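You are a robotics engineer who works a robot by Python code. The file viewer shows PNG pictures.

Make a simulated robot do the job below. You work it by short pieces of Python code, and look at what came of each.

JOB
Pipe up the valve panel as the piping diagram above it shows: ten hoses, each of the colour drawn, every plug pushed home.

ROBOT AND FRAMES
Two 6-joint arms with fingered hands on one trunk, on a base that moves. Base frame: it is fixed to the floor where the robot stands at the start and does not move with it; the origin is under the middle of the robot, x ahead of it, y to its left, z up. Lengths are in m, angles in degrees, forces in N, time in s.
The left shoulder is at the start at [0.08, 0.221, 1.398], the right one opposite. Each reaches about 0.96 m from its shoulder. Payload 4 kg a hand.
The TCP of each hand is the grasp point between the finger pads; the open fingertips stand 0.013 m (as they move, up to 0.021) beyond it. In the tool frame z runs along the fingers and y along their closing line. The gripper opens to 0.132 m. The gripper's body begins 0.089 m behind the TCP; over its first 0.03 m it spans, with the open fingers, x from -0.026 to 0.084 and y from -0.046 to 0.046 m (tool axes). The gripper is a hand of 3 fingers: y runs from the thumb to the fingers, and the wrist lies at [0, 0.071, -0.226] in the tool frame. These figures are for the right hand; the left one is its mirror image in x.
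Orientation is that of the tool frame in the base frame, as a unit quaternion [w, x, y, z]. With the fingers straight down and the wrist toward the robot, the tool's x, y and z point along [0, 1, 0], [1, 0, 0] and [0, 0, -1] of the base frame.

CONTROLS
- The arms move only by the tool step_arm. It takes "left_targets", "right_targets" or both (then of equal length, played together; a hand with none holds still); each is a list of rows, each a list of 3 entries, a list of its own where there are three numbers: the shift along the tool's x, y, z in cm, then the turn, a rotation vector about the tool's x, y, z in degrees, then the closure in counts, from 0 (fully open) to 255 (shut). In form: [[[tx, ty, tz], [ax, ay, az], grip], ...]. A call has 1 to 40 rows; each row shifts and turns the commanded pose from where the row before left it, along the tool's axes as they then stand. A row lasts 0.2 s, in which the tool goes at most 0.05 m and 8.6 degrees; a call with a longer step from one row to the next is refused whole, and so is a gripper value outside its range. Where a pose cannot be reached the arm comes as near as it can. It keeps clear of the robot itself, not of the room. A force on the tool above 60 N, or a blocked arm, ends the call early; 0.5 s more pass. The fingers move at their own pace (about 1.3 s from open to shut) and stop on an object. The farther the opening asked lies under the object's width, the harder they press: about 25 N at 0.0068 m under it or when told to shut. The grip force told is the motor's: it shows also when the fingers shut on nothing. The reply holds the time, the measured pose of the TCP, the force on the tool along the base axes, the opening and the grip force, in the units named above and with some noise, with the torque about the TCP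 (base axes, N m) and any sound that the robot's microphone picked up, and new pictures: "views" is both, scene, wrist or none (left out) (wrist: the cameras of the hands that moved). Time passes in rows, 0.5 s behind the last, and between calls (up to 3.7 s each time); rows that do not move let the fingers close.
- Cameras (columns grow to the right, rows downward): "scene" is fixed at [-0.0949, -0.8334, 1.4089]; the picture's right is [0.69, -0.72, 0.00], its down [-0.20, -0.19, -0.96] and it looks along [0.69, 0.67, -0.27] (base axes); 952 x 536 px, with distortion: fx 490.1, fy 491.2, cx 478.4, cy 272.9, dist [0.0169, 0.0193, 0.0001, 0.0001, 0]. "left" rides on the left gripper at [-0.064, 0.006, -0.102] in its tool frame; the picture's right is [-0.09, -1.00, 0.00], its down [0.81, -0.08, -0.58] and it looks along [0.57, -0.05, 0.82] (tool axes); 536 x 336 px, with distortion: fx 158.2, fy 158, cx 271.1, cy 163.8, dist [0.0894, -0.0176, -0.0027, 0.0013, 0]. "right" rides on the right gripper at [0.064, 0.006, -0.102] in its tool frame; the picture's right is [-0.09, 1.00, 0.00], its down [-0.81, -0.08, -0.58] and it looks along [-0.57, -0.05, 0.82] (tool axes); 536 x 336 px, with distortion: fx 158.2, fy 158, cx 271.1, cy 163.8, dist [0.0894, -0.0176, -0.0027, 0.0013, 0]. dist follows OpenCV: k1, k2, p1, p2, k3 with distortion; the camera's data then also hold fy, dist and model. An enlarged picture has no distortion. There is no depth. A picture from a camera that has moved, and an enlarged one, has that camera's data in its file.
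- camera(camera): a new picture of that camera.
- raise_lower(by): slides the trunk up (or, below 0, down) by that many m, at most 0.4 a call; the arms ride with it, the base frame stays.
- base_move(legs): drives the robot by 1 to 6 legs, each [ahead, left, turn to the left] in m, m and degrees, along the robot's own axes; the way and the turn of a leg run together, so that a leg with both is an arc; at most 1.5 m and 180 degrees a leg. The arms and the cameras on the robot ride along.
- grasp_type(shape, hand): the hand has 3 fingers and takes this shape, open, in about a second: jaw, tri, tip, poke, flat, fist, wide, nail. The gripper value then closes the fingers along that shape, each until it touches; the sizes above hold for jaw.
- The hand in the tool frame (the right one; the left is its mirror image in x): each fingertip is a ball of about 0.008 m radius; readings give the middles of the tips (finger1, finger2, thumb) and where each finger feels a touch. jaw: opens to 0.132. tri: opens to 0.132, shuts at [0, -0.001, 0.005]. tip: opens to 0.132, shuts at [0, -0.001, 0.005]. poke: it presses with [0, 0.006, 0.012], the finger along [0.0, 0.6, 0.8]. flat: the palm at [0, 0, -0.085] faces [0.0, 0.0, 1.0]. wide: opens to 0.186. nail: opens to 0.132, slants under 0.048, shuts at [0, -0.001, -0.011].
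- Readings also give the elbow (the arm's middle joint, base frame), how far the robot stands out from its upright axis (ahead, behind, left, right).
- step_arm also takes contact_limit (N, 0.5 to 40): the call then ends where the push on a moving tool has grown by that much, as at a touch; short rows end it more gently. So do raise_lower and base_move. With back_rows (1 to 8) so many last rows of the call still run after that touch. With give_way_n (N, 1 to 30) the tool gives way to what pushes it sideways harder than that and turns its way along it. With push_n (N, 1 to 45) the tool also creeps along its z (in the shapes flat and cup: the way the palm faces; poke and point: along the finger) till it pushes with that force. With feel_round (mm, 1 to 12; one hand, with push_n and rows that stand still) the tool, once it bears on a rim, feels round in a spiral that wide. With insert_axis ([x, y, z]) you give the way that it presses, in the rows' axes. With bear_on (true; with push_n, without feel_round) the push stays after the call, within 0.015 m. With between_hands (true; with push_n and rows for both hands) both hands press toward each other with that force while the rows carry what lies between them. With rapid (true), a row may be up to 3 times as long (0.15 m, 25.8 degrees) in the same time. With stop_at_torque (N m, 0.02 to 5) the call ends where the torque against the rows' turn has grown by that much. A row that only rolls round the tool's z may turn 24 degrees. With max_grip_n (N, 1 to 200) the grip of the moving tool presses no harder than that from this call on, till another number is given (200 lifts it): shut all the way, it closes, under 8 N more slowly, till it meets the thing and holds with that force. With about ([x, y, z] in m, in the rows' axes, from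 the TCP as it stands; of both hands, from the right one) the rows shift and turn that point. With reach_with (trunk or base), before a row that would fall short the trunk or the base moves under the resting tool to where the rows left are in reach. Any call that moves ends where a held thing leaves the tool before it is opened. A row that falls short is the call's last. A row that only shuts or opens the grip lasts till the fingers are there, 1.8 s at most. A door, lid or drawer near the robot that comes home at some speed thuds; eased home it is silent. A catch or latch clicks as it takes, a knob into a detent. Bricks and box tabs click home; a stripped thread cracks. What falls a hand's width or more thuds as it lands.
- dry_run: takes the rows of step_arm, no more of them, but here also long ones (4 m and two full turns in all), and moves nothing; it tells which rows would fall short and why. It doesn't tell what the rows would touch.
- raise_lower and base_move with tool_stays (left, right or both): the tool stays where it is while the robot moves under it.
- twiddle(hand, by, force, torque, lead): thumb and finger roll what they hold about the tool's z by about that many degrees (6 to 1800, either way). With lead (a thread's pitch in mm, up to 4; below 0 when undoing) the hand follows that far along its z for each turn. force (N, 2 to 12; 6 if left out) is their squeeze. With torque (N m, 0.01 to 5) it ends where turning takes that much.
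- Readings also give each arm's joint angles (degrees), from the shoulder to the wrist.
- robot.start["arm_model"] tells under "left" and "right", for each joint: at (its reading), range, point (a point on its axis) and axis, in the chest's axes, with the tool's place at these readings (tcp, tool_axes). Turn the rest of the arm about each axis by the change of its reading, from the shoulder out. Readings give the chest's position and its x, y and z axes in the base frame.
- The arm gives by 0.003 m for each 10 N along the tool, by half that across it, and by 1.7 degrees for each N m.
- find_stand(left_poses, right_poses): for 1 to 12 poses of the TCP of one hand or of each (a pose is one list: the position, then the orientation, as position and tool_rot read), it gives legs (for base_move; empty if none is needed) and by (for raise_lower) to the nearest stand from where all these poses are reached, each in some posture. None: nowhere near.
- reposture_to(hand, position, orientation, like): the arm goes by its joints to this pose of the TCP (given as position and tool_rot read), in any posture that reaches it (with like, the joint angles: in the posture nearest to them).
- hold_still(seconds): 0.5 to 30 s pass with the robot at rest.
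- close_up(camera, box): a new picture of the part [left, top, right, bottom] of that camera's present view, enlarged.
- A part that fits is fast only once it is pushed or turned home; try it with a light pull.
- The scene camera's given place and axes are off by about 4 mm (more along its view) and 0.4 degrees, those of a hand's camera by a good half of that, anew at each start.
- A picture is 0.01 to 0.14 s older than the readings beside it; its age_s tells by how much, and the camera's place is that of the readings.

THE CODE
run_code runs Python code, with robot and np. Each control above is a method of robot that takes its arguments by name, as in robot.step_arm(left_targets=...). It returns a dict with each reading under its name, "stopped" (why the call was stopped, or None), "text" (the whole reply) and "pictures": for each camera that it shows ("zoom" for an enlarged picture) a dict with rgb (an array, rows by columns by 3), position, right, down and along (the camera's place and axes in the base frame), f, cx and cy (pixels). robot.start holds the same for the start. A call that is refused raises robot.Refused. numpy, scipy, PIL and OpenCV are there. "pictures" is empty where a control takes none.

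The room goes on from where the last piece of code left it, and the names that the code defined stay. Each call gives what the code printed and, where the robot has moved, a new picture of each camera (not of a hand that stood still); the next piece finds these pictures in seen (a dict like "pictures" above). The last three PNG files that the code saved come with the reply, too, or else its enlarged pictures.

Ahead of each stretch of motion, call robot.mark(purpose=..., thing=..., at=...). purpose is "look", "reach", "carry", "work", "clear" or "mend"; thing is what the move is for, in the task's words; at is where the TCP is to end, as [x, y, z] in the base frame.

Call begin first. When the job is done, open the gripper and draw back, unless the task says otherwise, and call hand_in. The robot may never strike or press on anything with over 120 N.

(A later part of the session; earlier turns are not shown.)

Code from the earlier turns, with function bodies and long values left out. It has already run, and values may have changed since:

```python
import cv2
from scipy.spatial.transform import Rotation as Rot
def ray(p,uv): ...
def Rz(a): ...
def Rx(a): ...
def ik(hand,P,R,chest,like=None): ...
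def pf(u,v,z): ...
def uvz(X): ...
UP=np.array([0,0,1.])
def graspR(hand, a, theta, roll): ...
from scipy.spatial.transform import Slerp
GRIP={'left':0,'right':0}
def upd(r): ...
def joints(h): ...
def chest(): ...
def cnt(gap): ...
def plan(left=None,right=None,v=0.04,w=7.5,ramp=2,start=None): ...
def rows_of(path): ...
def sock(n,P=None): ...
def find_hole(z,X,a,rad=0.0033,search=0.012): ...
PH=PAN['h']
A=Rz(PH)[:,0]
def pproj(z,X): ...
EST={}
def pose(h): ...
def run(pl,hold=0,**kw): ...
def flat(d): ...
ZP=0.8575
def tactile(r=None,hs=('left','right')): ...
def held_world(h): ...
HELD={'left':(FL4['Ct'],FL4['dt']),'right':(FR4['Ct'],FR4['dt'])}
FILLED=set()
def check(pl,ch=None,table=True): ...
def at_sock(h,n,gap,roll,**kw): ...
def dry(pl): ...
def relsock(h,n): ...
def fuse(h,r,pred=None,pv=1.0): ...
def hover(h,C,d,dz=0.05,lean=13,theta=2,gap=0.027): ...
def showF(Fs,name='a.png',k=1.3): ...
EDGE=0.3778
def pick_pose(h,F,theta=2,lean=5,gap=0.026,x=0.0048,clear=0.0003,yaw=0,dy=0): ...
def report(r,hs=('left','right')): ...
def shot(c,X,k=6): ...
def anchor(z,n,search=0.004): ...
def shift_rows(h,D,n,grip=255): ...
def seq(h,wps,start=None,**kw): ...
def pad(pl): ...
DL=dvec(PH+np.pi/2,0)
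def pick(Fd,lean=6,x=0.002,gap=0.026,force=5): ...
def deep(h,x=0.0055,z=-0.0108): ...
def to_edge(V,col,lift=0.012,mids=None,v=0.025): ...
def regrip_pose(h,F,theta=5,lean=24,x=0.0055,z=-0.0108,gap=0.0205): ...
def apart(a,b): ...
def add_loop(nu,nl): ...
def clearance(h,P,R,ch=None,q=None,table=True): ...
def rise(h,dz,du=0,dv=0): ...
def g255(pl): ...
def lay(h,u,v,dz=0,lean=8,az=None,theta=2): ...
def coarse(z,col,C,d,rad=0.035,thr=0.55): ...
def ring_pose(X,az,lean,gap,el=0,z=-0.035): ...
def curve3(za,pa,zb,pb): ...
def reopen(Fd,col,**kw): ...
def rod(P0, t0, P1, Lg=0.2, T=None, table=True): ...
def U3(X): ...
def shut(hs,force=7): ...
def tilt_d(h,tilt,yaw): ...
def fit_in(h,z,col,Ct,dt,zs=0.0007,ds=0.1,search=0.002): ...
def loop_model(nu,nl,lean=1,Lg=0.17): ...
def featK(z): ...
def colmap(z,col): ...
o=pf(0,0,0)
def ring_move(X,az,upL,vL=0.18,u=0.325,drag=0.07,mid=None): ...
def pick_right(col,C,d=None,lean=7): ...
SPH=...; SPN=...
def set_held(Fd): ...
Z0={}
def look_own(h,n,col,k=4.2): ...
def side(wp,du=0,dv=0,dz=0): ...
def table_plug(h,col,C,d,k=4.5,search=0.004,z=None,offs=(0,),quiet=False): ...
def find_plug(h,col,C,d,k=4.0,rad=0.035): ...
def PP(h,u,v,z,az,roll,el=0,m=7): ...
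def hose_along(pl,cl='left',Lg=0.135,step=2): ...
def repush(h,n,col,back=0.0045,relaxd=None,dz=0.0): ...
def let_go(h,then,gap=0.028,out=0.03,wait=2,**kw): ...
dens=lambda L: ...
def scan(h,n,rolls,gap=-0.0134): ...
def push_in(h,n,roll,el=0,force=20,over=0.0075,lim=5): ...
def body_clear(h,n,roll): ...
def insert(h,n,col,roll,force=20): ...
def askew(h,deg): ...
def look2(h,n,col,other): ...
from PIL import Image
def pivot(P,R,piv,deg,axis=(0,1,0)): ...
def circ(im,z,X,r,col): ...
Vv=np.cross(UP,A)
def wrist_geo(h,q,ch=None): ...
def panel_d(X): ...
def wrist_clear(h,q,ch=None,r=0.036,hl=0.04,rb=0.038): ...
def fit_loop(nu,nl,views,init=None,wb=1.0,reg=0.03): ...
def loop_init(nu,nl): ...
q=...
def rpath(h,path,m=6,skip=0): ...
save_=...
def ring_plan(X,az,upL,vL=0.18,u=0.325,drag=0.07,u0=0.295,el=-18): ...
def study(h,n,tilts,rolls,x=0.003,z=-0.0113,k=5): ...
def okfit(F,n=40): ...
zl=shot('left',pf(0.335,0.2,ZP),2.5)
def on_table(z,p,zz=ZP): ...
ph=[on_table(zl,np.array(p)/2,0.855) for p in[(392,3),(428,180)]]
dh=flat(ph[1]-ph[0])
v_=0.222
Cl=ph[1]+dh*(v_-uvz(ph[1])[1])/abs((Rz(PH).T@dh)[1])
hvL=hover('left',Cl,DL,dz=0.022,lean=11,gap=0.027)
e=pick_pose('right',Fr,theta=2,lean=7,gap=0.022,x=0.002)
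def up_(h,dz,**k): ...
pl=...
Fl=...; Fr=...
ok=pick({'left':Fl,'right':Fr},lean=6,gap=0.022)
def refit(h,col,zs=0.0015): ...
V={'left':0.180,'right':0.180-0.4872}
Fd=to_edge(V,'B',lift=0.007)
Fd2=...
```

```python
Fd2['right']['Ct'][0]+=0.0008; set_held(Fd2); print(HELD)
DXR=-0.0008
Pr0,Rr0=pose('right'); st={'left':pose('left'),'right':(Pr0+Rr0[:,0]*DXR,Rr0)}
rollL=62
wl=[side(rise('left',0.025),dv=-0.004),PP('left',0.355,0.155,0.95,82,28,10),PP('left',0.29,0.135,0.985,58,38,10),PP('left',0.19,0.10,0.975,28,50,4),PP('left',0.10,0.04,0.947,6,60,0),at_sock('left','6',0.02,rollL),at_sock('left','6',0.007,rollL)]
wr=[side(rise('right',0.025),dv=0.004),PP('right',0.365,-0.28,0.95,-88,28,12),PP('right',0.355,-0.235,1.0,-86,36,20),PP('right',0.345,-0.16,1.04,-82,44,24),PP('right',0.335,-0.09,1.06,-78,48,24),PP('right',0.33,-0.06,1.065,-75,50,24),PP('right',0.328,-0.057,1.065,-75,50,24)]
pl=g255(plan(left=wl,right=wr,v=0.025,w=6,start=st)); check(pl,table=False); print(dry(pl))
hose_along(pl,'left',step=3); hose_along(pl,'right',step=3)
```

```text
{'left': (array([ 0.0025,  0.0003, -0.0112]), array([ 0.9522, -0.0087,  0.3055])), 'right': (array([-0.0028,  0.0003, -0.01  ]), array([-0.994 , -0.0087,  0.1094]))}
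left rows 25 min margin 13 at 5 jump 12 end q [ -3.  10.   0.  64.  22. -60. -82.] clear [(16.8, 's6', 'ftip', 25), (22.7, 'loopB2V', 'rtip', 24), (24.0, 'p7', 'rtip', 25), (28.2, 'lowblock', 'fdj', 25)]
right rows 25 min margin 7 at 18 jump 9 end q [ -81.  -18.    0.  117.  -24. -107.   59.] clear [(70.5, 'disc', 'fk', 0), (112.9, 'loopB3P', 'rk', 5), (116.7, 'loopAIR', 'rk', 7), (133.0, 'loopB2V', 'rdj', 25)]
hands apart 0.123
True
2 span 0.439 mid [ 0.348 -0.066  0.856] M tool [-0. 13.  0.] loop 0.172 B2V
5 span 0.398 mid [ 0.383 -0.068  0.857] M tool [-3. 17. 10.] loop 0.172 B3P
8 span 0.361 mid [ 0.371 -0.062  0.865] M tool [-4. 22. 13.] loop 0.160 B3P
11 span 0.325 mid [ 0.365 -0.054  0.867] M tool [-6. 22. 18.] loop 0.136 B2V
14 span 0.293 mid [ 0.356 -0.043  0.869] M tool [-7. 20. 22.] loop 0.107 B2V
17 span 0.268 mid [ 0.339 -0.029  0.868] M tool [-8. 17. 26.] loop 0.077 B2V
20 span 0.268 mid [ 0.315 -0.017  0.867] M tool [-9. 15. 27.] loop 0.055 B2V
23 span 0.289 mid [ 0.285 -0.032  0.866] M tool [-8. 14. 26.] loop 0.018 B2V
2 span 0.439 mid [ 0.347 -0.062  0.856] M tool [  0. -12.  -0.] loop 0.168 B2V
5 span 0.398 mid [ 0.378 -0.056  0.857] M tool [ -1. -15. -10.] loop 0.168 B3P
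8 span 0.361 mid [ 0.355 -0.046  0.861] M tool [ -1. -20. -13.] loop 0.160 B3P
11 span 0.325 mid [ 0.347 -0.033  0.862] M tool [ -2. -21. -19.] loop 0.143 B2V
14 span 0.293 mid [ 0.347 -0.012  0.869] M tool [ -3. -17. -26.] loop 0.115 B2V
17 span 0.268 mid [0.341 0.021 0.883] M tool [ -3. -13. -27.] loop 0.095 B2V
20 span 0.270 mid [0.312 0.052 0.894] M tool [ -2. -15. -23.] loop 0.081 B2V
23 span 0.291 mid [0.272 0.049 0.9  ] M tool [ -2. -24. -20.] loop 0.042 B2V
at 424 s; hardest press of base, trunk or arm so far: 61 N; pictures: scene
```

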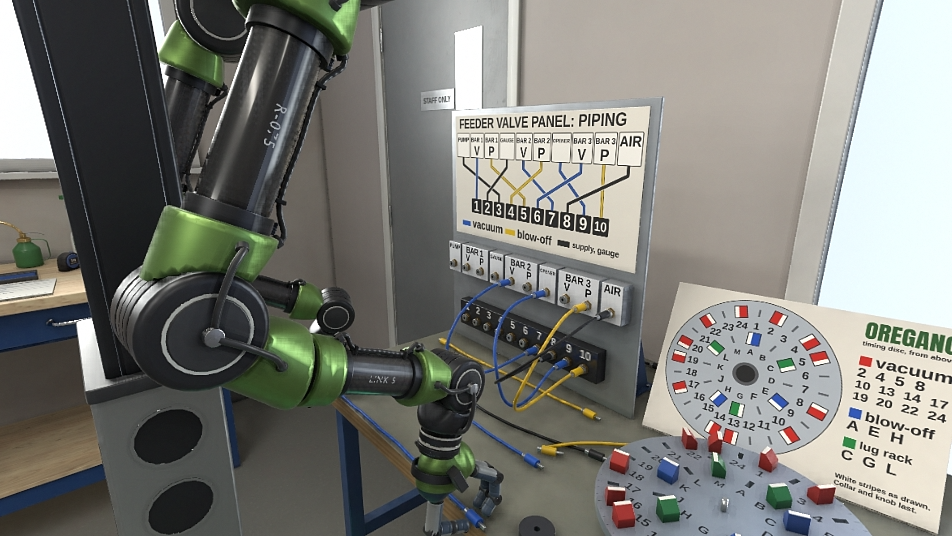

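```python
wl=[side(rise('left',0.025),dv=-0.004),PP('left',0.355,0.158,0.945,84,27,17),PP('left',0.29,0.135,0.98,62,36,23),PP('left',0.19,0.10,0.975,34,48,15),PP('left',0.10,0.04,0.949,10,59,4),at_sock('left','6',0.02,rollL),at_sock('left','6',0.007,rollL)]
wr=[side(rise('right',0.025),dv=0.004),PP('right',0.368,-0.285,0.945,-90,27,17),PP('right',0.365,-0.265,0.99,-95,33,26),PP('right',0.36,-0.22,1.03,-98,38,32),PP('right',0.355,-0.185,1.06,-98,42,35),PP('right',0.345,-0.17,1.07,-98,43,36),PP('right',0.34,-0.168,1.072,-98,43,36)]
pl=g255(plan(left=wl,right=wr,v=0.025,w=6,start=st)); check(pl,table=False); print(dry(pl))
hose_along(pl,'left',step=3); hose_along(pl,'right',step=3)
```

```text
left rows 26 min margin 8 at 6 jump 12 end q [ -3.  10.   0.  64.  22. -60. -82.] clear [(16.8, 's6', 'ftip', 26), (22.7, 'loopB2V', 'rtip', 25), (24.0, 'p7', 'rtip', 26), (28.2, 'lowblock', 'fdj', 26)]
right rows 26 min margin 7 at 15 jump 11 end q [ -72.  -30.    0.  128.  -17. -108.   75.] clear [(70.5, 'disc', 'fk', 0), (113.7, 'loopB3P', 'rk', 5), (122.2, 'loopAIR', 'rk', 7), (159.2, 'loopOPEN', 'rk', 6)]
hands apart 0.090
True
2 span 0.439 mid [ 0.348 -0.066  0.856] M tool [-0. 13.  0.] loop 0.172 B2V
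5 span 0.409 mid [ 0.381 -0.068  0.856] M tool [-2. 12.  8.] loop 0.177 B3P
8 span 0.386 mid [ 0.363 -0.068  0.865] M tool [-2. 15.  6.] loop 0.160 B2V
11 span 0.365 mid [ 0.351 -0.069  0.869] M tool [-2. 16.  8.] loop 0.132 B2V
14 span 0.345 mid [ 0.34  -0.066  0.871] M tool [-4. 17. 12.] loop 0.103 B2V
17 span 0.331 mid [ 0.326 -0.062  0.877] M tool [-5. 17. 15.] loop 0.074 B2V
20 span 0.329 mid [ 0.311 -0.061  0.883] M tool [-5. 16. 17.] loop 0.048 B2V
23 span 0.328 mid [ 0.291 -0.073  0.883] M tool [-6. 14. 19.] loop 0.019 B2V
26 span 0.342 mid [ 0.261 -0.075  0.89 ] M tool [-6. 14. 18.] loop 0.009 B2V
2 span 0.439 mid [ 0.347 -0.062  0.856] M tool [  0. -12.  -0.] loop 0.168 B2V
5 span 0.409 mid [ 0.376 -0.058  0.856] M tool [ -1. -12.  -8.] loop 0.171 B3P
8 span 0.385 mid [ 0.35  -0.058  0.864] M tool [ -1. -16.  -9.] loop 0.159 B2V
11 span 0.365 mid [ 0.333 -0.058  0.868] M tool [ -1. -18. -14.] loop 0.132 B2V
14 span 0.344 mid [ 0.323 -0.052  0.871] M tool [ -2. -20. -20.] loop 0.108 B2V
17 span 0.331 mid [ 0.318 -0.041  0.882] M tool [ -3. -19. -24.] loop 0.086 B2V
20 span 0.329 mid [ 0.312 -0.028  0.899] M tool [ -3. -17. -25.] loop 0.066 B2V
23 span 0.328 mid [ 0.293 -0.023  0.911] M tool [ -2. -17. -24.] loop 0.039 B2V
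26 span 0.343 mid [ 0.262 -0.023  0.922] M tool [ -2. -21. -21.] loop 0.029 B2V
at 424 s; hardest press of base, trunk or arm so far: 61 N; pictures: scene
```

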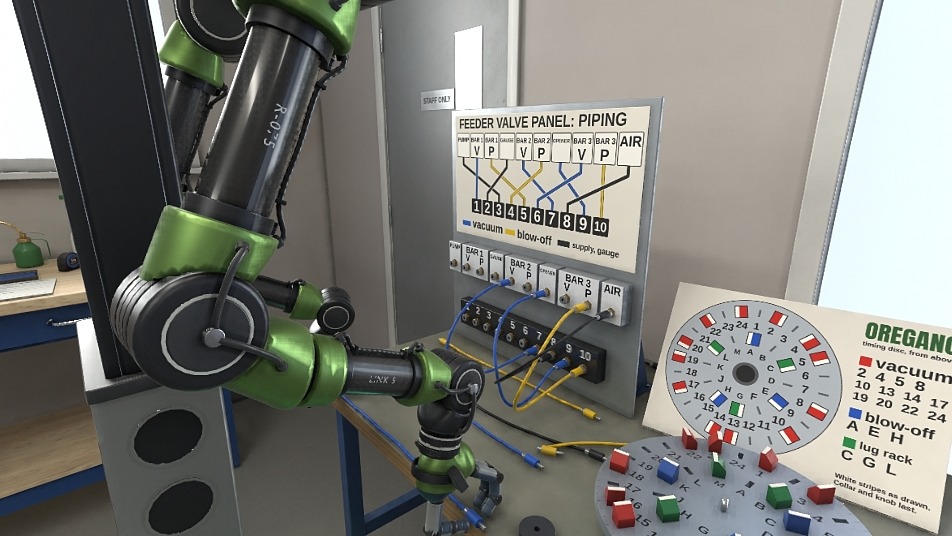

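```python
robot.mark(purpose='reach',thing='blue hose plugs, deeper grip',at=pose('left')[0].round(3).tolist())
r=upd(robot.step_arm(left_targets=[[[0,0,0],[0,0,0],GRIP['left']]]+[[[0,0,0],[0,0,0],255]]*2,right_targets=[[[DXR*100,0,0],[0,0,0],GRIP['right']]]+[[[0,0,0],[0,0,0],255]]*2,max_grip_n=8))
EST['right']=st['right']; GRIP['left']=GRIP['right']=255; tactile()
ok=all(0.007<r[h+'_finger_gap']<0.013 and r[h+'_touch'] is not None and all(t is not None for t in r[h+'_touch']) for h in('left','right'))
if ok:
    robot.mark(purpose='carry',thing='blue hose to socket 6',at=wl[-1][0].round(3).tolist())
    r=run(pl); tactile()
    if not r['stopped']: ok=insert('left','6','B',rollL,force=16)
```

```text
left gf 7.9 gap 0.0111 touch [[-0.0132, 0.0089, -0.0083], [0.0111, 0.0067, -0.0105], [0.0017, -0.0055, -0.0138]]
  right gf 8.2 gap 0.0111 touch [[0.0109, 0.0086, -0.0101], [-0.0104, 0.0072, -0.0106], [0.0, -0.006, -0.0132]]
t 431.5 stopped None chest z 1.5838 ['hardest press of base, trunk or arm so far: 61 N']
  left uvz [ 0.031  -0.0325  0.9293] F [0.6, 0.6, -0.3] M [-0.01, -0.02, -0.02] gap 0.0107 gf 5.5 q [-4, 9, 0, 66, 22, -60, -81]
  right uvz [ 0.3325 -0.1725  1.0644] F [0.6, 0.0, -0.7] M [-0.01, 0.04, -0.02] gap 0.01 gf 8.1 q [-74, -30, 0, 128, -16, -108, 76]
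  err left [ 1.3 -0.7 -0. ] mm 0.27 deg
  err right [ 1.2 -0.5 -0.4] mm 0.18 deg
  left gf 5.5 gap 0.0107 touch [[-0.0081, 0.0091, -0.0131], [0.0111, 0.007, -0.0118], [0.0005, -0.0064, -0.0129]]
  right gf 8.1 gap 0.01 touch [[0.0103, 0.007, -0.0115], [-0.0108, 0.0073, -0.0111], [0.0004, -0.007, -0.0115]]
no hole 6 0.65531933
left anchor None in hand [  4.    0.6 -10.9] tilt 22.1 yaw -4.2 rms 0.48 [47] True
left 6 tip u,v,z mm [ 4.3 -1.5 -2. ] az -2.0 el -5.1
(41.4, 's3', 'body1')
NOT in 6
at 433 s; hardest press of base, trunk or arm so far: 61 N; pictures: scene, right, left, m2.png
```

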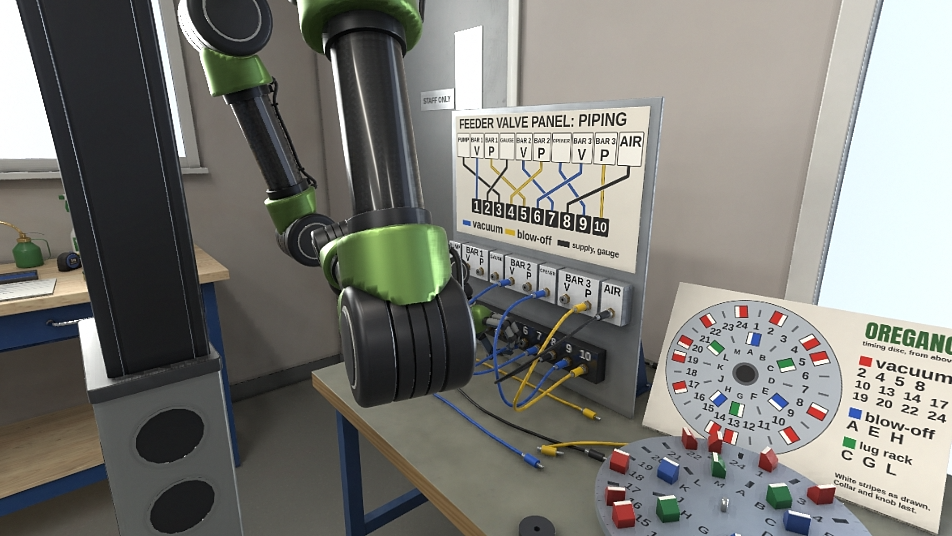

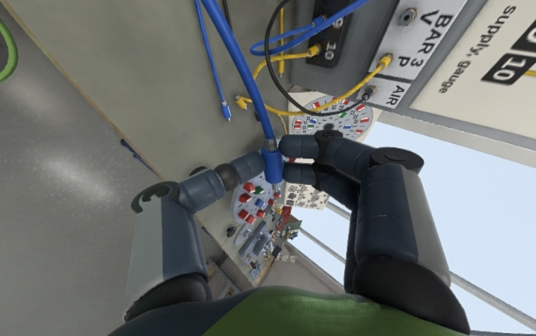

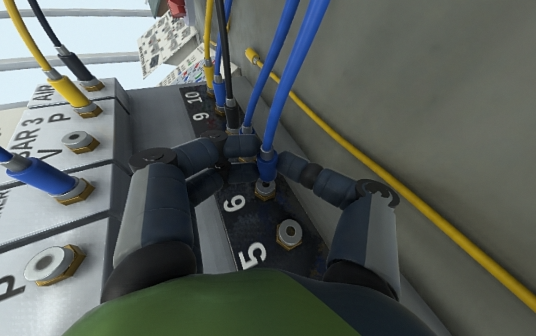

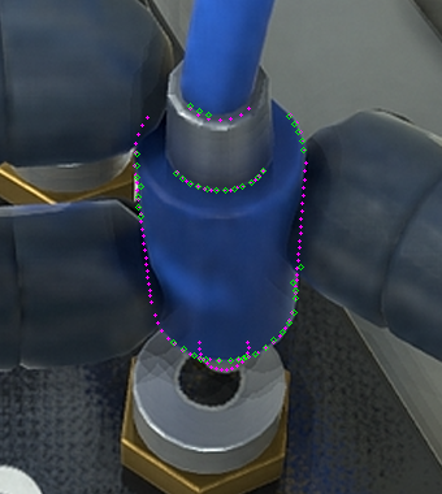

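```python
E0=EST['left']; F=look2('left','6','B','5'); e=relsock('left','6'); moved=np.linalg.norm(EST['left'][0]-E0[0]); print(moved,body_clear('left','6',rollL)); ok=False
if okfit(F) and moved>0 and np.abs(e[1:]).max()<4.5 and e[0]>2.5:
    ok=push_in('left','6',rollL,force=16)
z=shot('left',sock('6')-A*0.013,4.2); showF([F,dict(im=cv2.resize(z['rgb'][:,120:417],(340,380)))],'m2.png'); print(ok)
```

```text
no hole 5 0.95025426
left anchor None [  4.6   0.8 -10.6] tilt 25.1 yaw -4.3 [48] rms 0.56
left 6 tip u,v,z mm [ 3.7 -2.8 -2.6] az -4.6 el -6.7
left 6 tip u,v,z mm [ 3.7 -2.8 -2.6] az -4.6 el -6.7
0.0 (46.2, 's3', 'body1')
False
at 438 s; hardest press of base, trunk or arm so far: 61 N; pictures: m2.png
```

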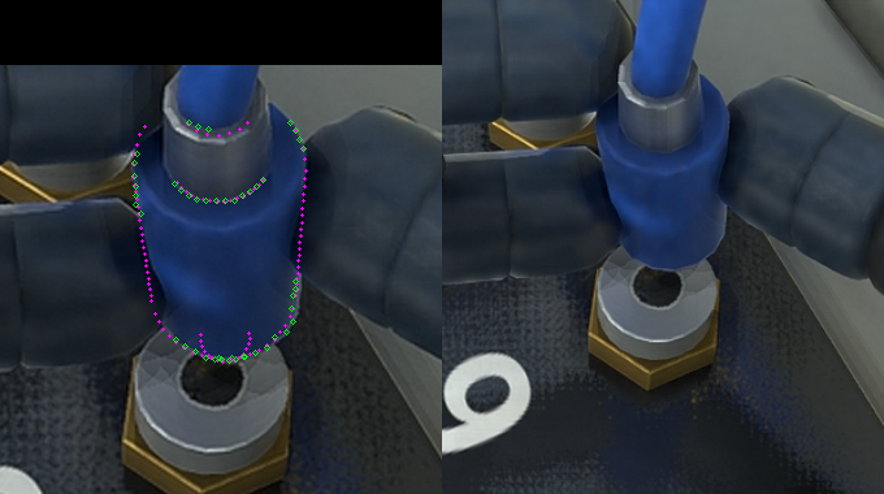

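```python
h='left'; o_,v_=ray(z,np.array([264.3,195.0])); X=sock('6'); em=(X-o_)-v_*((X-o_)@v_)/(v_@v_); print('manual',(em*1000).round(1))
F=look_own(h,'6','B')
if not F['anch']: EST[h]=(EST[h][0]+em,EST[h][1])
ok=False
if F['good']:
    askew(h,1.0); tgt=at_sock(h,'6',0.004,rollL); p=plan(left=[tgt],v=0.008,w=5,ramp=0); r=upd(robot.step_arm(left_targets=rows_of(p[h]))); EST[h]=tgt[:2]
    F2=look_own(h,'6','B')
    if F2['good'] and np.abs(F2['e'][1:]).max()<3.5: ok=push_in(h,'6',rollL,force=16)
z=shot('left',sock('6')-A*0.013,4.2); showF([F,F2,dict(im=cv2.resize(z['rgb'][:,120:417],(340,380)))],'m2.png'); print(ok)
```

```text
manual [0.4 0.7 0.1]
no hole 6 0.7628498
left anchor None in hand [  5.    1.  -10.8] tilt 29.7 yaw -8.2 rms 0.43 [40] False
left 6 tip u,v,z mm [ 4.  -3.7 -4.9] az -7.0 el -12.4
False
at 444 s; hardest press of base, trunk or arm so far: 61 N; pictures: m2.png
```

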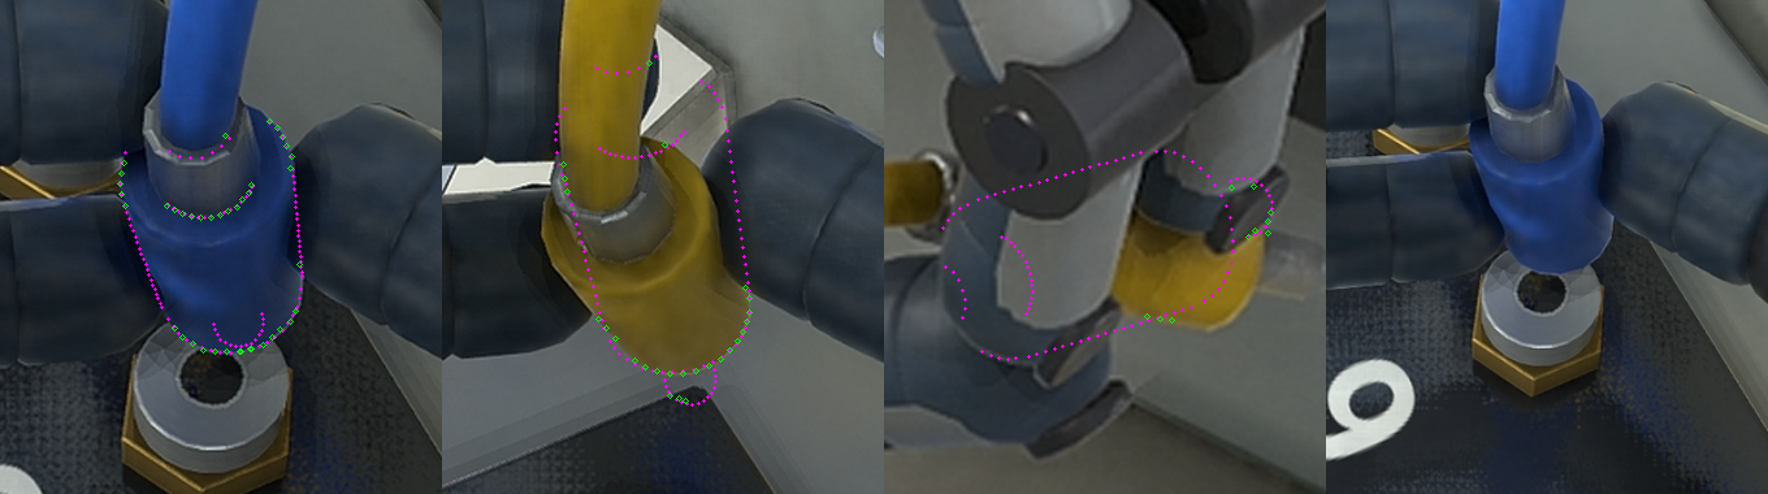

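```python
def quick_look(h,n,col,dts=(3,9,-3)):
    C,d=held_world(h); z=shot(h,(C+sock(n))/2,4.2); uv,sc=find_hole(z,sock(n),A,search=0.003); e=None
    if uv is not None and sc>0.72:
        o_,v=ray(z,uv); X=sock(n); e=(X-o_)-v*((X-o_)@v)/(v@v); z=dict(z); z['position']=z['position']+e; EST[h]=(EST[h][0]+e,EST[h][1])
    Ct,dt=HELD[h]; Ct=np.r_[Ct[:2],(Ct[2]+Z0[h])/2]; t0,y0=np.degrees(np.arcsin([dt[2],dt[1]])); F=None
    for dtl in dts:
        G=fit_in(h,z,col,Ct,tilt_d(h,t0+dtl,y0),zs=0.0005,ds=0.08); G['sc']=G['n'][0]-25*G['rms']
        if F is None or G['sc']>F['sc']: F=G
        if F['n'][0]>=38 and F['rms']<0.75: break
    F['dev']=np.degrees(np.arccos(min(1,F['dt']@dt/np.linalg.norm(dt)))); F['good']=F['rms']<1.0 and F['n'][0]>=32
    if F['good']: HELD[h]=(F['Ct'],F['dt'])
    print(h,'anchor',None if e is None else (e*1000).round(1),(F['Ct']*1000).round(1),'tilt %.1f yaw %.1f rms %.2f'%(F['tilt'],F['yaw'],F['rms']),F['n'],'dev %.1f'%F['dev']); F['e']=relsock(h,n); return F
def chase(h,n,col,roll,force=16,it=4,dts=(3,9,-3),first_move=True):
    Fs=[]; ok=False
    for i in range(it):
        F=quick_look(h,n,col,dts); Fs.append(F)
        if not F['good']: break
        C,d=held_world(h); ang=np.degrees(np.arccos(min(1,d@A)))
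        if (i or not first_move) and ang<5 and np.abs(F['e'][1:]).max()<3 and body_clear(h,n,roll)[0]>0:
            ok=push_in(h,n,roll,force=force); break
        tgt=at_sock(h,n,0.005,roll); p=plan(**{h:[tgt]},v=0.01,w=7,ramp=0); r=upd(robot.step_arm(**{h+'_targets':rows_of(p[h])},contact_limit=6) if False else robot.step_arm(**{h+'_targets':rows_of(p[h])})); EST[h]=tgt[:2]
        if r['stopped'] or np.linalg.norm(r[h+'_contact_force'])>5: report(r,[h]); break
    z=shot(h,sock(n)-A*0.013,4.2); showF(Fs[-3:]+[dict(im=cv2.resize(z['rgb'][:,120:417],(340,380)))],'m2.png'); print('in' if ok else 'NOT in',n); return ok
robot.mark(purpose='work',thing='plug into socket 6',at=at_sock('left','6',-0.0134,rollL)[0].round(3).tolist())
ok=chase('left','6','B',rollL,dts=(4,10,0))
```

```text
left anchor None [  4.9   1.  -10.6] tilt 27.5 yaw -9.6 rms 0.45 [46] dev 2.5
left 6 tip u,v,z mm [ 3.5 -2.1 -4.9] az -4.5 el -12.6
left anchor None [  4.9   0.6 -10.6] tilt 25.0 yaw -8.6 rms 0.40 [47] dev 2.8
left 6 tip u,v,z mm [5.  1.  0.7] az 1.8 el 2.2
448.3 None [0.6, -0.2, -1.0] 0.0087
t 449.9 stopped None chest z 1.5836 ['heard: snap', 'hardest press of base, trunk or arm so far: 61 N']
  left uvz [ 0.0123 -0.0323  0.9272] F [-13.7, 0.0, 1.4] M [0.02, -0.19, 0.13] gap 0.0088 gf 16.5 q [-5, 8, 0, 65, 22, -47, -82]
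  left gf 16.5 gap 0.0088 touch [[-0.0099, 0.0084, -0.0137], [0.0119, 0.0079, -0.0101], [0.0011, -0.0055, -0.014]]
left 6 tip u,v,z mm [-13.9  -0.4  -1.5] az 0.1 el -0.3
in 6
at 450 s; hardest press of base, trunk or arm so far: 61 N; pictures: scene, left, m2.png
```

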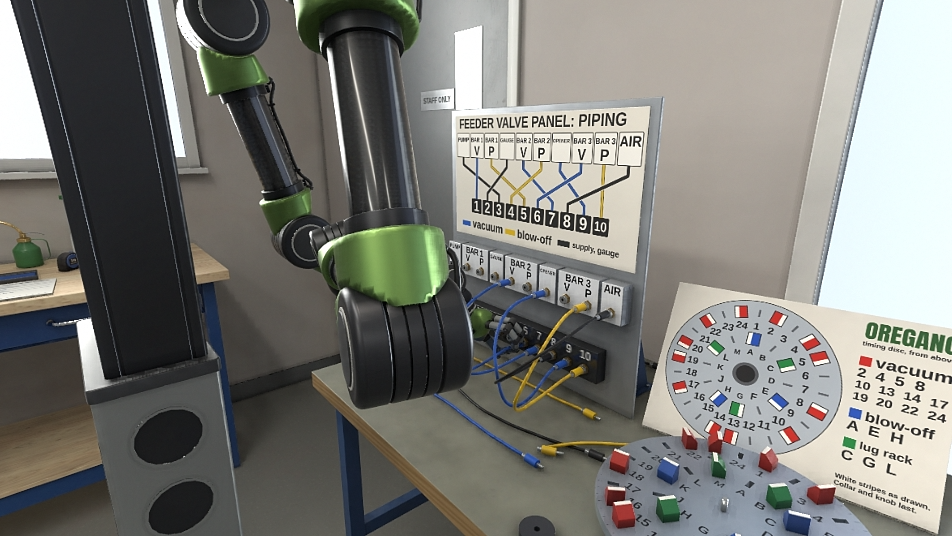

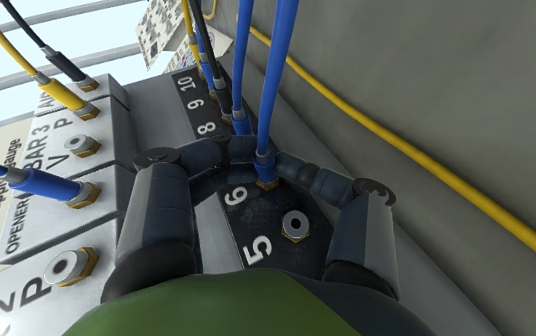

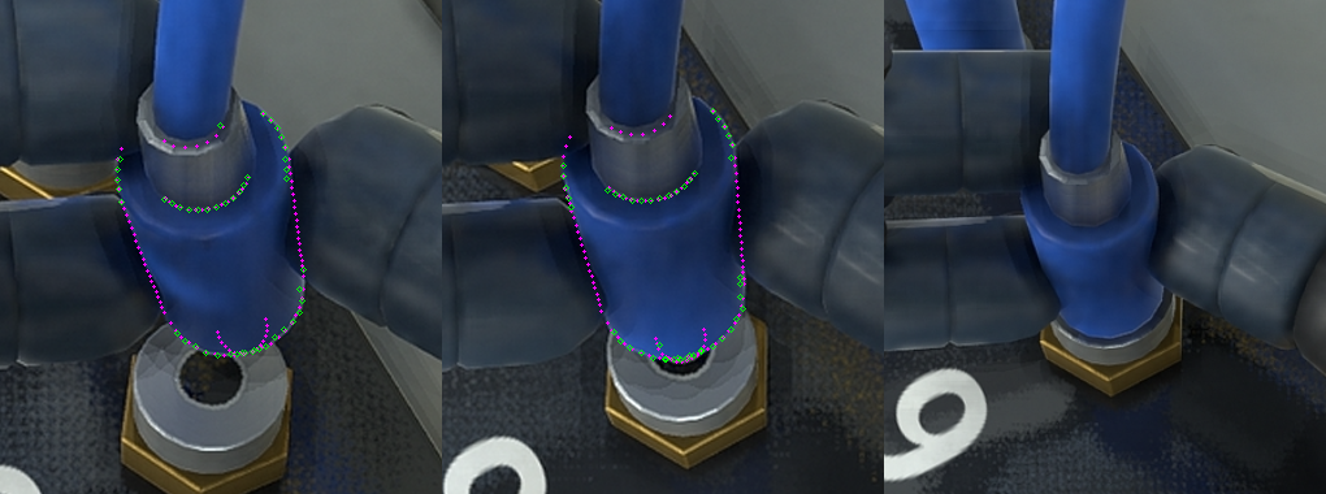

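```python
G=refit('right','B',zs=0.0006); showF([G],'m2.png'); tactile(hs=['right'])
CY1=pf(0.030,0.254,ZP); g=cnt(0.028)
hvL=hover('left',CY1+pf(0.03,0,0)-o,DL,dz=0.055,lean=24,gap=0.022)
Rex=graspR('left',A,22,68); mid=(pf(0.11,0.17,0.945),Slerp([0,1],Rot.from_matrix([Rex,hvL[1]]))(0.5).as_matrix(),g)
pL=let_go('left',[(pf(0.055,0.07,0.94),Rex,g),mid,hvL],v=0.03)
rollR=4
wR=[PP('right',0.275,-0.155,1.105,-62,35,24),PP('right',0.175,-0.142,1.12,-26,18,13),PP('right',0.09,-0.14,1.103,-5,6,6),side(at_sock('right','B3V',0.016,rollR),dz=0.008),at_sock('right','B3V',0.007,rollR)]
pR=rpath('right',seq('right',wR,v=0.025,w=6.5),m=4); print(len(pL),len(pR))
pl=pad({'left':pL,'right':[pR[0]]*4+pR}); check(pl); print(dry(pl))
for i in range(0,len(pl['left']),2):
    P,R,_=pl['right'][i]; q=ik('right',P,R,chest(),joints('right') if i==0 else q); print(i,uvz(P),round(q[5]),clearance('right',P,R,q=q)[:2],'| L',uvz(pl['left'][i][0]),clearance('left',*pl['left'][i][:2])[:1])
```

```text
right [-5.4  0.5 -9.6] tilt -5.5 yaw -1.9 rms 0.28 [61]
  right gf 5.5 gap 0.0101 touch [[0.0076, 0.0068, -0.0107], [-0.011, 0.0069, -0.0116], [-0.0002, -0.0077, -0.0111]]
22 23
left rows 26 min margin 16 at 20 jump 8 end q [ 12.  11.   0.  72.  -5. -99. -11.] clear [(-4.1, 's6', 'ftip', 0), (-3.1, 'p6', 'rtip', 0), (6.1, 'lowblock', 'ftip', 0), (15.2, 's5', 'ttip', 5)]
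right rows 26 min margin 4 at 22 jump 12 end q [ -23.   23.    0.   81.  -36. -111.  -84.] clear [(1.4, 'pOPEN', 'fdj', 26), (1.6, 'pB3P', 'tk', 26), (4.1, 'loopB3P', 'tk', 26), (4.6, 'loopOPEN', 'fdj', 26)]
hands apart 0.250
True
0 [ 0.3325 -0.1725  1.0644] -108 [(152.0, 'loopAIR', 'rdj'), (159.7, 'loopOPEN', 'rdj')] | L [ 0.0048 -0.0323  0.9272] [(-4.1, 's6', 'ftip')]
2 [ 0.3325 -0.1725  1.0644] -108 [(152.0, 'loopAIR', 'rdj'), (159.7, 'loopOPEN', 'rdj')] | L [ 0.0143 -0.0314  0.9276] [(-2.4, 'p6', 'ftip')]
4 [ 0.3325 -0.1725  1.0644] -108 [(152.0, 'loopAIR', 'rdj'), (159.7, 'loopOPEN', 'rdj')] | L [ 0.0158 -0.0227  0.9332] [(-2.4, 'p6', 'rtip')]
6 [ 0.3255 -0.1682  1.0705] -108 [(151.1, 'loopAIR', 'ftip'), (157.4, 'loopOPEN', 'rdj')] | L [0.0301 0.0206 0.9403] [(21.8, 's5', 'ftip')]
8 [ 0.308  -0.1602  1.0816] -106 [(144.6, 'loopAIR', 'ftip'), (150.9, 'loopOPEN', 'rdj')] | L [0.0556 0.0711 0.94  ] [(37.0, 'table', 'tk')]
10 [ 0.2865 -0.1535  1.0909] -103 [(134.4, 'loopAIR', 'ttip'), (142.2, 'loopOPEN', 'rdj')] | L [0.0784 0.1088 0.9413] [(44.1, 'table', 'tk')]
12 [ 0.2615 -0.149   1.0981] -102 [(121.7, 'loopAIR', 'ttip'), (127.8, 'loopOPEN', 'ftip')] | L [0.0993 0.141  0.9437] [(53.9, 'table', 'tk')]
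14 [ 0.2302 -0.1446  1.1049] -104 [(103.5, 'loopAIR', 'tk'), (110.3, 'loopOPEN', 'ftip')] | L [0.11   0.1704 0.945 ] [(63.6, 'table', 'tk')]
16 [ 0.195  -0.1403  1.1094] -105 [(85.8, 'loopAIR', 'tk'), (88.9, 'loopB3P', 'tk')] | L [0.1059 0.1986 0.9403] [(67.9, 'table', 'tk')]
18 [ 0.1582 -0.1373  1.1085] -107 [(68.3, 'loopB3P', 'tk'), (72.7, 'loopOPEN', 'rtip')] | L [0.0887 0.2254 0.9285] [(53.8, 'lowblock', 'fk')]
20 [ 0.1177 -0.1385  1.0998] -109 [(46.8, 'loopB3P', 'tk'), (47.6, 'loopOPEN', 'rdj')] | L [0.0655 0.2461 0.9153] [(25.2, 'lowblock', 'rk')]
22 [ 0.0839 -0.1395  1.0899] -111 [(27.8, 'loopOPEN', 'fdj'), (32.1, 'loopB3P', 'tk')] | L [0.06   0.25   0.9125] [(18.7, 'lowblock', 'rk')]
24 [ 0.0568 -0.14    1.0785] -111 [(14.4, 'loopOPEN', 'fdj'), (16.0, 'pOPEN', 'fdj')] | L [0.06   0.25   0.9125] [(18.7, 'lowblock', 'rk')]
26 [ 0.0396 -0.1401  1.0659] -111 [(1.4, 'pOPEN', 'fdj'), (1.6, 'pB3P', 'tk')] | L [0.06   0.25   0.9125] [(18.7, 'lowblock', 'rk')]
at 450 s; hardest press of base, trunk or arm so far: 61 N; pictures: scene, m2.png
```

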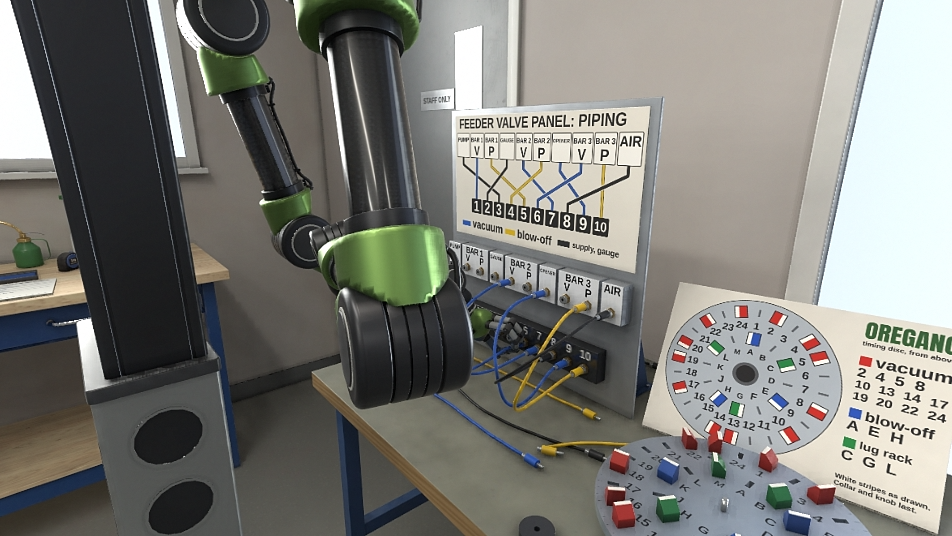

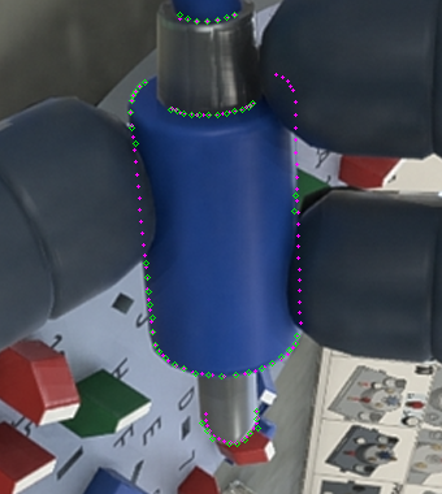

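```python
def hand_R(h,roll,th,yaw=None):
    H0=HELD[h]; y=np.degrees(np.arcsin(H0[1][1])) if yaw is None else yaw; HELD[h]=(H0[0],tilt_d(h,th,y)); R=at_sock(h,'6',0,roll)[1]; HELD[h]=H0; return R
def tip_at(h,n,gap,R): C,d=HELD[h]; return (sock(n)-A*gap-R@(C+d*0.0264),R,255)
def ctr_at(h,n,gap,R): C,d=HELD[h]; return (sock(n)-A*(gap+0.0264)-R@C,R,255)
def push_askew(h,n,R,force=16,depth=0.0045,over=0.0075):
    robot.mark(purpose='work',thing='plug into socket '+n,at=ctr_at(h,n,-0.0134,R)[0].round(3).tolist())
    p1=seq(h,[tip_at(h,n,0.003,R),tip_at(h,n,-depth,R)],v=0.005,ramp=0)
    r=upd(robot.step_arm(**{h+'_targets':rows_of(p1)},contact_limit=5)); f=np.array(r[h+'_contact_force']); print(r['clock'],r['stopped'],f,r[h+'_finger_gap']); ok=False
    if not r['stopped'] and np.linalg.norm(f)<5.5:
        a=p1[-1]; b=ctr_at(h,n,-depth-0.002,R); lat=(b[0]-a[0])-A*((b[0]-a[0])@A); b=(b[0]+lat*0.25,R,255); k=max(2,int(np.ceil(np.linalg.norm(lat)/0.0012)))
        p2=[a]+[(a[0]+(b[0]-a[0])*(i+1)/k,R,255) for i in range(k)]
        r=upd(robot.step_arm(**{h+'_targets':rows_of(p2)})); f=np.array(r[h+'_contact_force']); print(r['clock'],r['stopped'],f,r[h+'_finger_gap'],'lat',np.linalg.norm(lat))
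        if not r['stopped'] and np.linalg.norm(f)<12:
            p3=seq(h,[ctr_at(h,n,-0.0134-over,R)],start=b[:2],v=0.005,ramp=0); HELD[h]=(HELD[h][0],R.T@A)
            r=upd(robot.step_arm(**{h+'_targets':[[[0,0,0],[0,0,0],255]]+rows_of(p3)},max_grip_n=force,contact_limit=30)); ok='snap' in r['text']; f=-np.array(r[h+'_contact_force'])@A
            if not ok and not r['stopped'] and 9<f<20 and 'leant' not in r['text']:
                print('more',f); r=upd(robot.step_arm(**{h+'_targets':shift_rows(h,A*0.004,1)+[[[0,0,0],[0,0,0],255]]*2})); ok='snap' in r['text']
    fuse(h,r); report(r,[h]); tactile(hs=[h]); relsock(h,n)
    if ok: FILLED.add(n)
    return ok
RB=hand_R('right',rollR,3); e=ctr_at('right','B3V',-0.0134,RB); q=ik('right',e[0],e[1],chest(),q); print(q.round(0),clearance('right',e[0],e[1],q=q)[:6],wrist_clear('right',q)[:1])
wR=[PP('right',0.275,-0.155,1.105,-62,35,26),PP('right',0.175,-0.142,1.12,-26,18,18),PP('right',0.09,-0.14,1.103,-5,6,12),side(tip_at('right','B3V',0.018,RB),dz=0.01),side(tip_at('right','B3V',0.008,RB),dz=0.002)]
pR=rpath('right',seq('right',wR,v=0.025,w=6.5),m=3.5)
pl=pad({'left':pL,'right':[pR[0]]*2+pR}); check(pl)
if dry(pl):
    robot.mark(purpose='carry',thing='blue hose, second plug to BAR 3 V',at=wR[-1][0].round(3).tolist())
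    r=run(pl,max_grip_n=8); tactile(hs=['right']); F=quick_look('right','B3V','B',(-1,-7,5)); showF([F],'m2.png')
```

```text
[ -23.   25.    0.   77.  -37. -110.  -78.] [(-0.2, 'pB3P', 'tk'), (-0.1, 'pOPEN', 'fdj'), (0.1, 'sB3V', 'ftip'), (1.4, 'sOPEN', 'fdj'), (4.2, 'loopOPEN', 'rm1'), (8.0, 'sB3P', 'tk')] [(np.float64(31.0), 'plate', 'wcyl')]
left rows 23 min margin 16 at 20 jump 8 end q [ 12.  11.   0.  72.  -5. -99. -11.] clear [(-4.1, 's6', 'ftip', 0), (-3.1, 'p6', 'rtip', 0), (6.1, 'lowblock', 'ftip', 0), (15.2, 's5', 'ttip', 5)]
right rows 23 min margin 3 at 21 jump 11 end q [ -24.   22.    0.   82.  -37. -111.  -78.] clear [(-0.8, 'pOPEN', 'fm1', 23), (0.7, 'pB3P', 'tk', 23), (3.0, 'loopB3P', 'tk', 23), (3.6, 'loopOPEN', 'fm1', 23)]
hands apart 0.244
t 455.4 stopped None chest z 1.5828 ['hardest press of base, trunk or arm so far: 61 N']
  left uvz [0.0613 0.2516 0.914 ] F [0.3, 0.7, -0.5] M [-0.01, -0.02, -0.02] gap 0.0226 gf 0.0 q [12, 10, 0, 75, -5, -99, -12]
  right uvz [ 0.0382 -0.1384  1.0633] F [0.7, -0.6, 0.2] M [-0.02, 0.01, 0.0] gap 0.0097 gf 5.1 q [-24, 20, 0, 84, -37, -112, -79]
  err left [-1.1  1.7  1.5] mm 0.36 deg
  err right [0.9 1.2 0.1] mm 0.12 deg
  right gf 5.1 gap 0.0097 touch [[0.0083, 0.0091, -0.0104], [-0.0115, 0.0071, -0.0111], [-0.0009, -0.006, -0.0121]]
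right anchor [ 0.2 -0.4  0.2] [-5.5  0.6 -9.4] tilt -7.1 yaw -3.7 rms 0.42 [57] dev 2.4
right B3V tip u,v,z mm [7.1 0.2 2.9] az -2.5 el 10.0
at 455 s; hardest press of base, trunk or arm so far: 61 N; pictures: scene, right, left, m2.png
```

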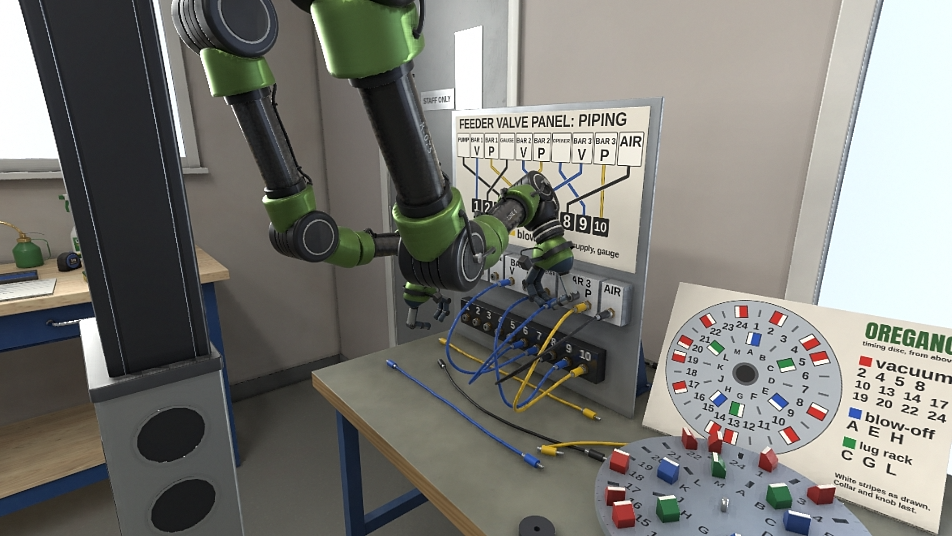

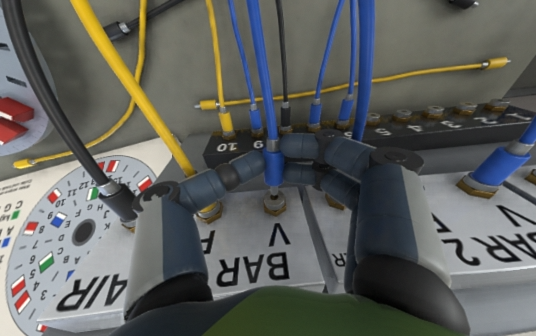

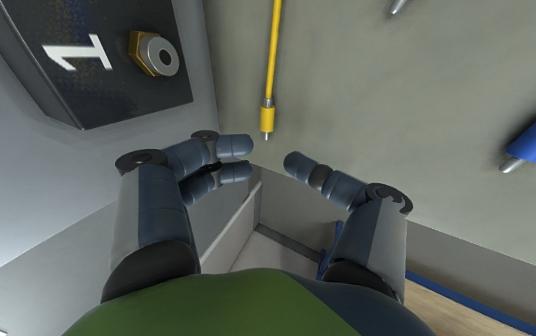

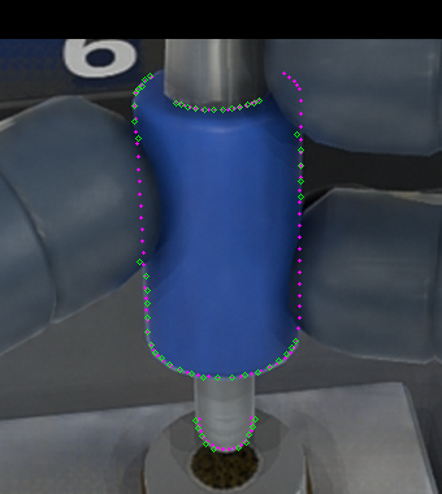

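```python
h='right'
for th in(-3,-1.5,0,3):
    for ro in(3,4.5,6):
        R_=hand_R(h,ro,th); a=tip_at(h,'B3V',-0.0045,R_); b=ctr_at(h,'B3V',-0.0134,R_); qa=ik(h,a[0],R_,chest(),joints(h)); qb=ik(h,b[0],R_,chest(),joints(h))
        print(th,ro,'q5',qa[5].round(1),qb[5].round(1),[c for c in clearance(h,a[0],R_) if c[1]!='sB3V' and c[2] not in('wrist','flange2')][:3],[c for c in clearance(h,b[0],R_) if c[1]!='sB3V' and c[2] not in('wrist','flange2')][:2],float(wrist_clear(h,qb)[0][0]))
z=shot('scene',sock('B3V')-A*0.02,10); save_(z,'m3.png',1); z=shot('right',sock('B3V')-A*0.02,1.6); save_(z,'m2.png',2)
```

```text
-3 3 q5 -112.6 -112.0 [(-2.5, 'pOPEN', 'fm1'), (-0.6, 'pB3P', 'tk'), (5.2, 'loopOPEN', 'rm1')] [(-1.0, 'pOPEN', 'fm1'), (1.3, 'pB3P', 'tm')] 10.4
-3 4.5 q5 -112.3 -111.7 [(-2.0, 'pB3P', 'tk'), (-1.5, 'pOPEN', 'fm1'), (5.8, 'loopB3P', 'tk')] [(-0.1, 'pB3P', 'tk'), (-0.1, 'pOPEN', 'fdj')] 10.5
-3 6 q5 -112.1 -111.5 [(-3.5, 'pB3P', 'tk'), (-0.4, 'pOPEN', 'fdj'), (4.6, 'loopB3P', 'tk')] [(-1.6, 'pB3P', 'tk'), (0.4, 'pOPEN', 'fdj')] 10.6
-1.5 3 q5 -111.9 -111.4 [(-2.8, 'pOPEN', 'fm1'), (-1.3, 'pB3P', 'tk'), (4.4, 'loopOPEN', 'rm1')] [(-0.9, 'pOPEN', 'fm1'), (1.2, 'pB3P', 'tm')] 16.2
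-1.5 4.5 q5 -111.6 -111.1 [(-2.8, 'pB3P', 'tk'), (-1.9, 'pOPEN', 'fm1'), (4.9, 'loopB3P', 'tk')] [(-0.2, 'pB3P', 'tk'), (-0.1, 'pOPEN', 'fdj')] 16.3
-1.5 6 q5 -111.4 -110.9 [(-4.2, 'pB3P', 'tk'), (-0.8, 'pOPEN', 'fm1'), (3.7, 'loopB3P', 'tk')] [(-1.6, 'pB3P', 'tk'), (0.5, 'pOPEN', 'fdj')] 16.4
0 3 q5 -111.2 -110.8 [(-3.2, 'pOPEN', 'fm1'), (-2.1, 'pB3P', 'tk'), (3.7, 'loopOPEN', 'rm1')] [(-0.8, 'pOPEN', 'fm1'), (1.1, 'pB3P', 'tm')] 22.0
0 4.5 q5 -110.9 -110.5 [(-3.5, 'pB3P', 'tk'), (-2.3, 'pOPEN', 'fm1'), (3.9, 'loopB3P', 'tk')] [(-0.3, 'pB3P', 'tk'), (0.0, 'pOPEN', 'fdj')] 22.1
0 6 q5 -110.6 -110.2 [(-5.0, 'pB3P', 'tk'), (-1.3, 'pOPEN', 'fm1'), (2.7, 'loopB3P', 'tk')] [(-1.7, 'pB3P', 'tk'), (0.6, 'pOPEN', 'fdj')] 22.2
3 3 q5 -109.7 -109.5 [(-3.9, 'pOPEN', 'fm1'), (-3.7, 'pB3P', 'tk'), (2.4, 'loopOPEN', 'rm1')] [(-0.6, 'pOPEN', 'fm1'), (0.9, 'pB3P', 'tm')] 33.6
3 4.5 q5 -109.4 -109.2 [(-5.1, 'pB3P', 'tk'), (-3.0, 'pOPEN', 'fm1'), (2.0, 'loopB3P', 'tk')] [(-0.5, 'pB3P', 'tk'), (0.1, 'pOPEN', 'fdj')] 33.7
3 6 q5 -109.1 -108.9 [(-6.6, 'pB3P', 'tk'), (-2.1, 'pOPEN', 'fm1'), (0.8, 'loopB3P', 'tk')] [(-1.9, 'pB3P', 'tk'), (0.7, 'pOPEN', 'fdj')] 33.7
at 455 s; hardest press of base, trunk or arm so far: 61 N; pictures: m3.png, m2.png
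```

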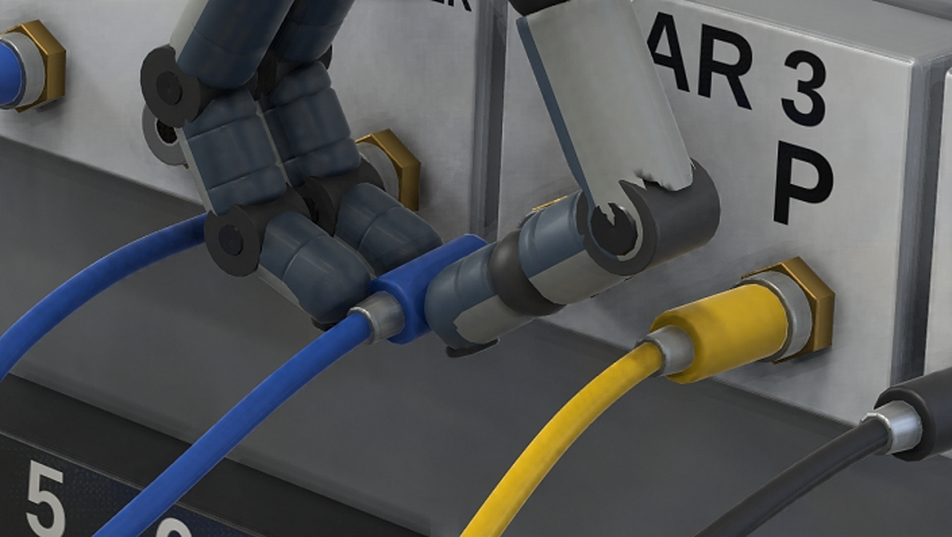

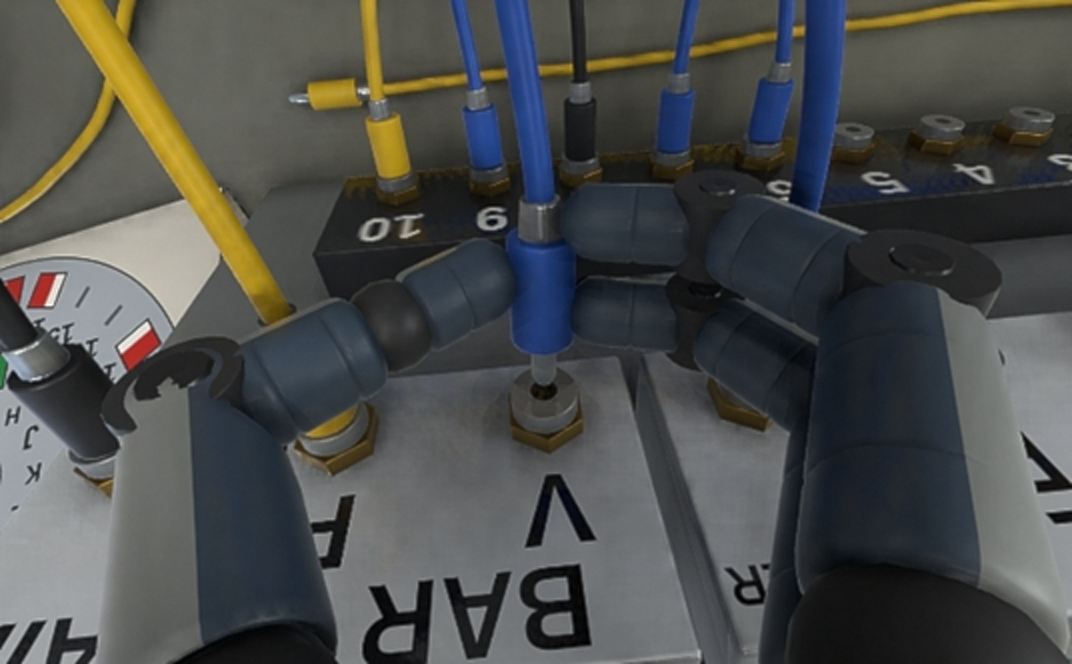

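```python
def overlay(z,h,names,k=1):
    im=cv2.resize(z['rgb'],None,fx=k,fy=k,interpolation=cv2.INTER_CUBIC); P,R=pose(h); S=SPH.copy(); S[:,0]*=(-1 if h=='left' else 1)
    for n,s in zip(SPN,S):
        if n in names:
            X=P+R@s[:3]; p=pproj(z,X)[0]*k; cv2.circle(im,(int(p[0]),int(p[1])),int(k*s[3]*z['f']/((X-z['position'])@z['along'])),(255,0,0),1); cv2.circle(im,(int(p[0]),int(p[1])),2,(255,0,0),-1)
    for n in('OPEN','B3P'):
        for u_ in(0,0.026):
            t=np.linspace(0,6.28,30)
            for p in pproj(z,sock(n)-A*u_+0.0075*(np.outer(np.cos(t),UP)+np.outer(np.sin(t),Vv)))*k: cv2.circle(im,(int(p[0]),int(p[1])),1,(0,255,0),-1)
    return im
zs=shot('scene',sock('B3V')-A*0.02,10); Image.fromarray(overlay(zs,h,['tk','tm','tdj','ttip','rtip','rdj','rk','rm1','rm2'])).save('m3.png')
```

```text
at 455 s; hardest press of base, trunk or arm so far: 61 N; pictures: m3.png
```

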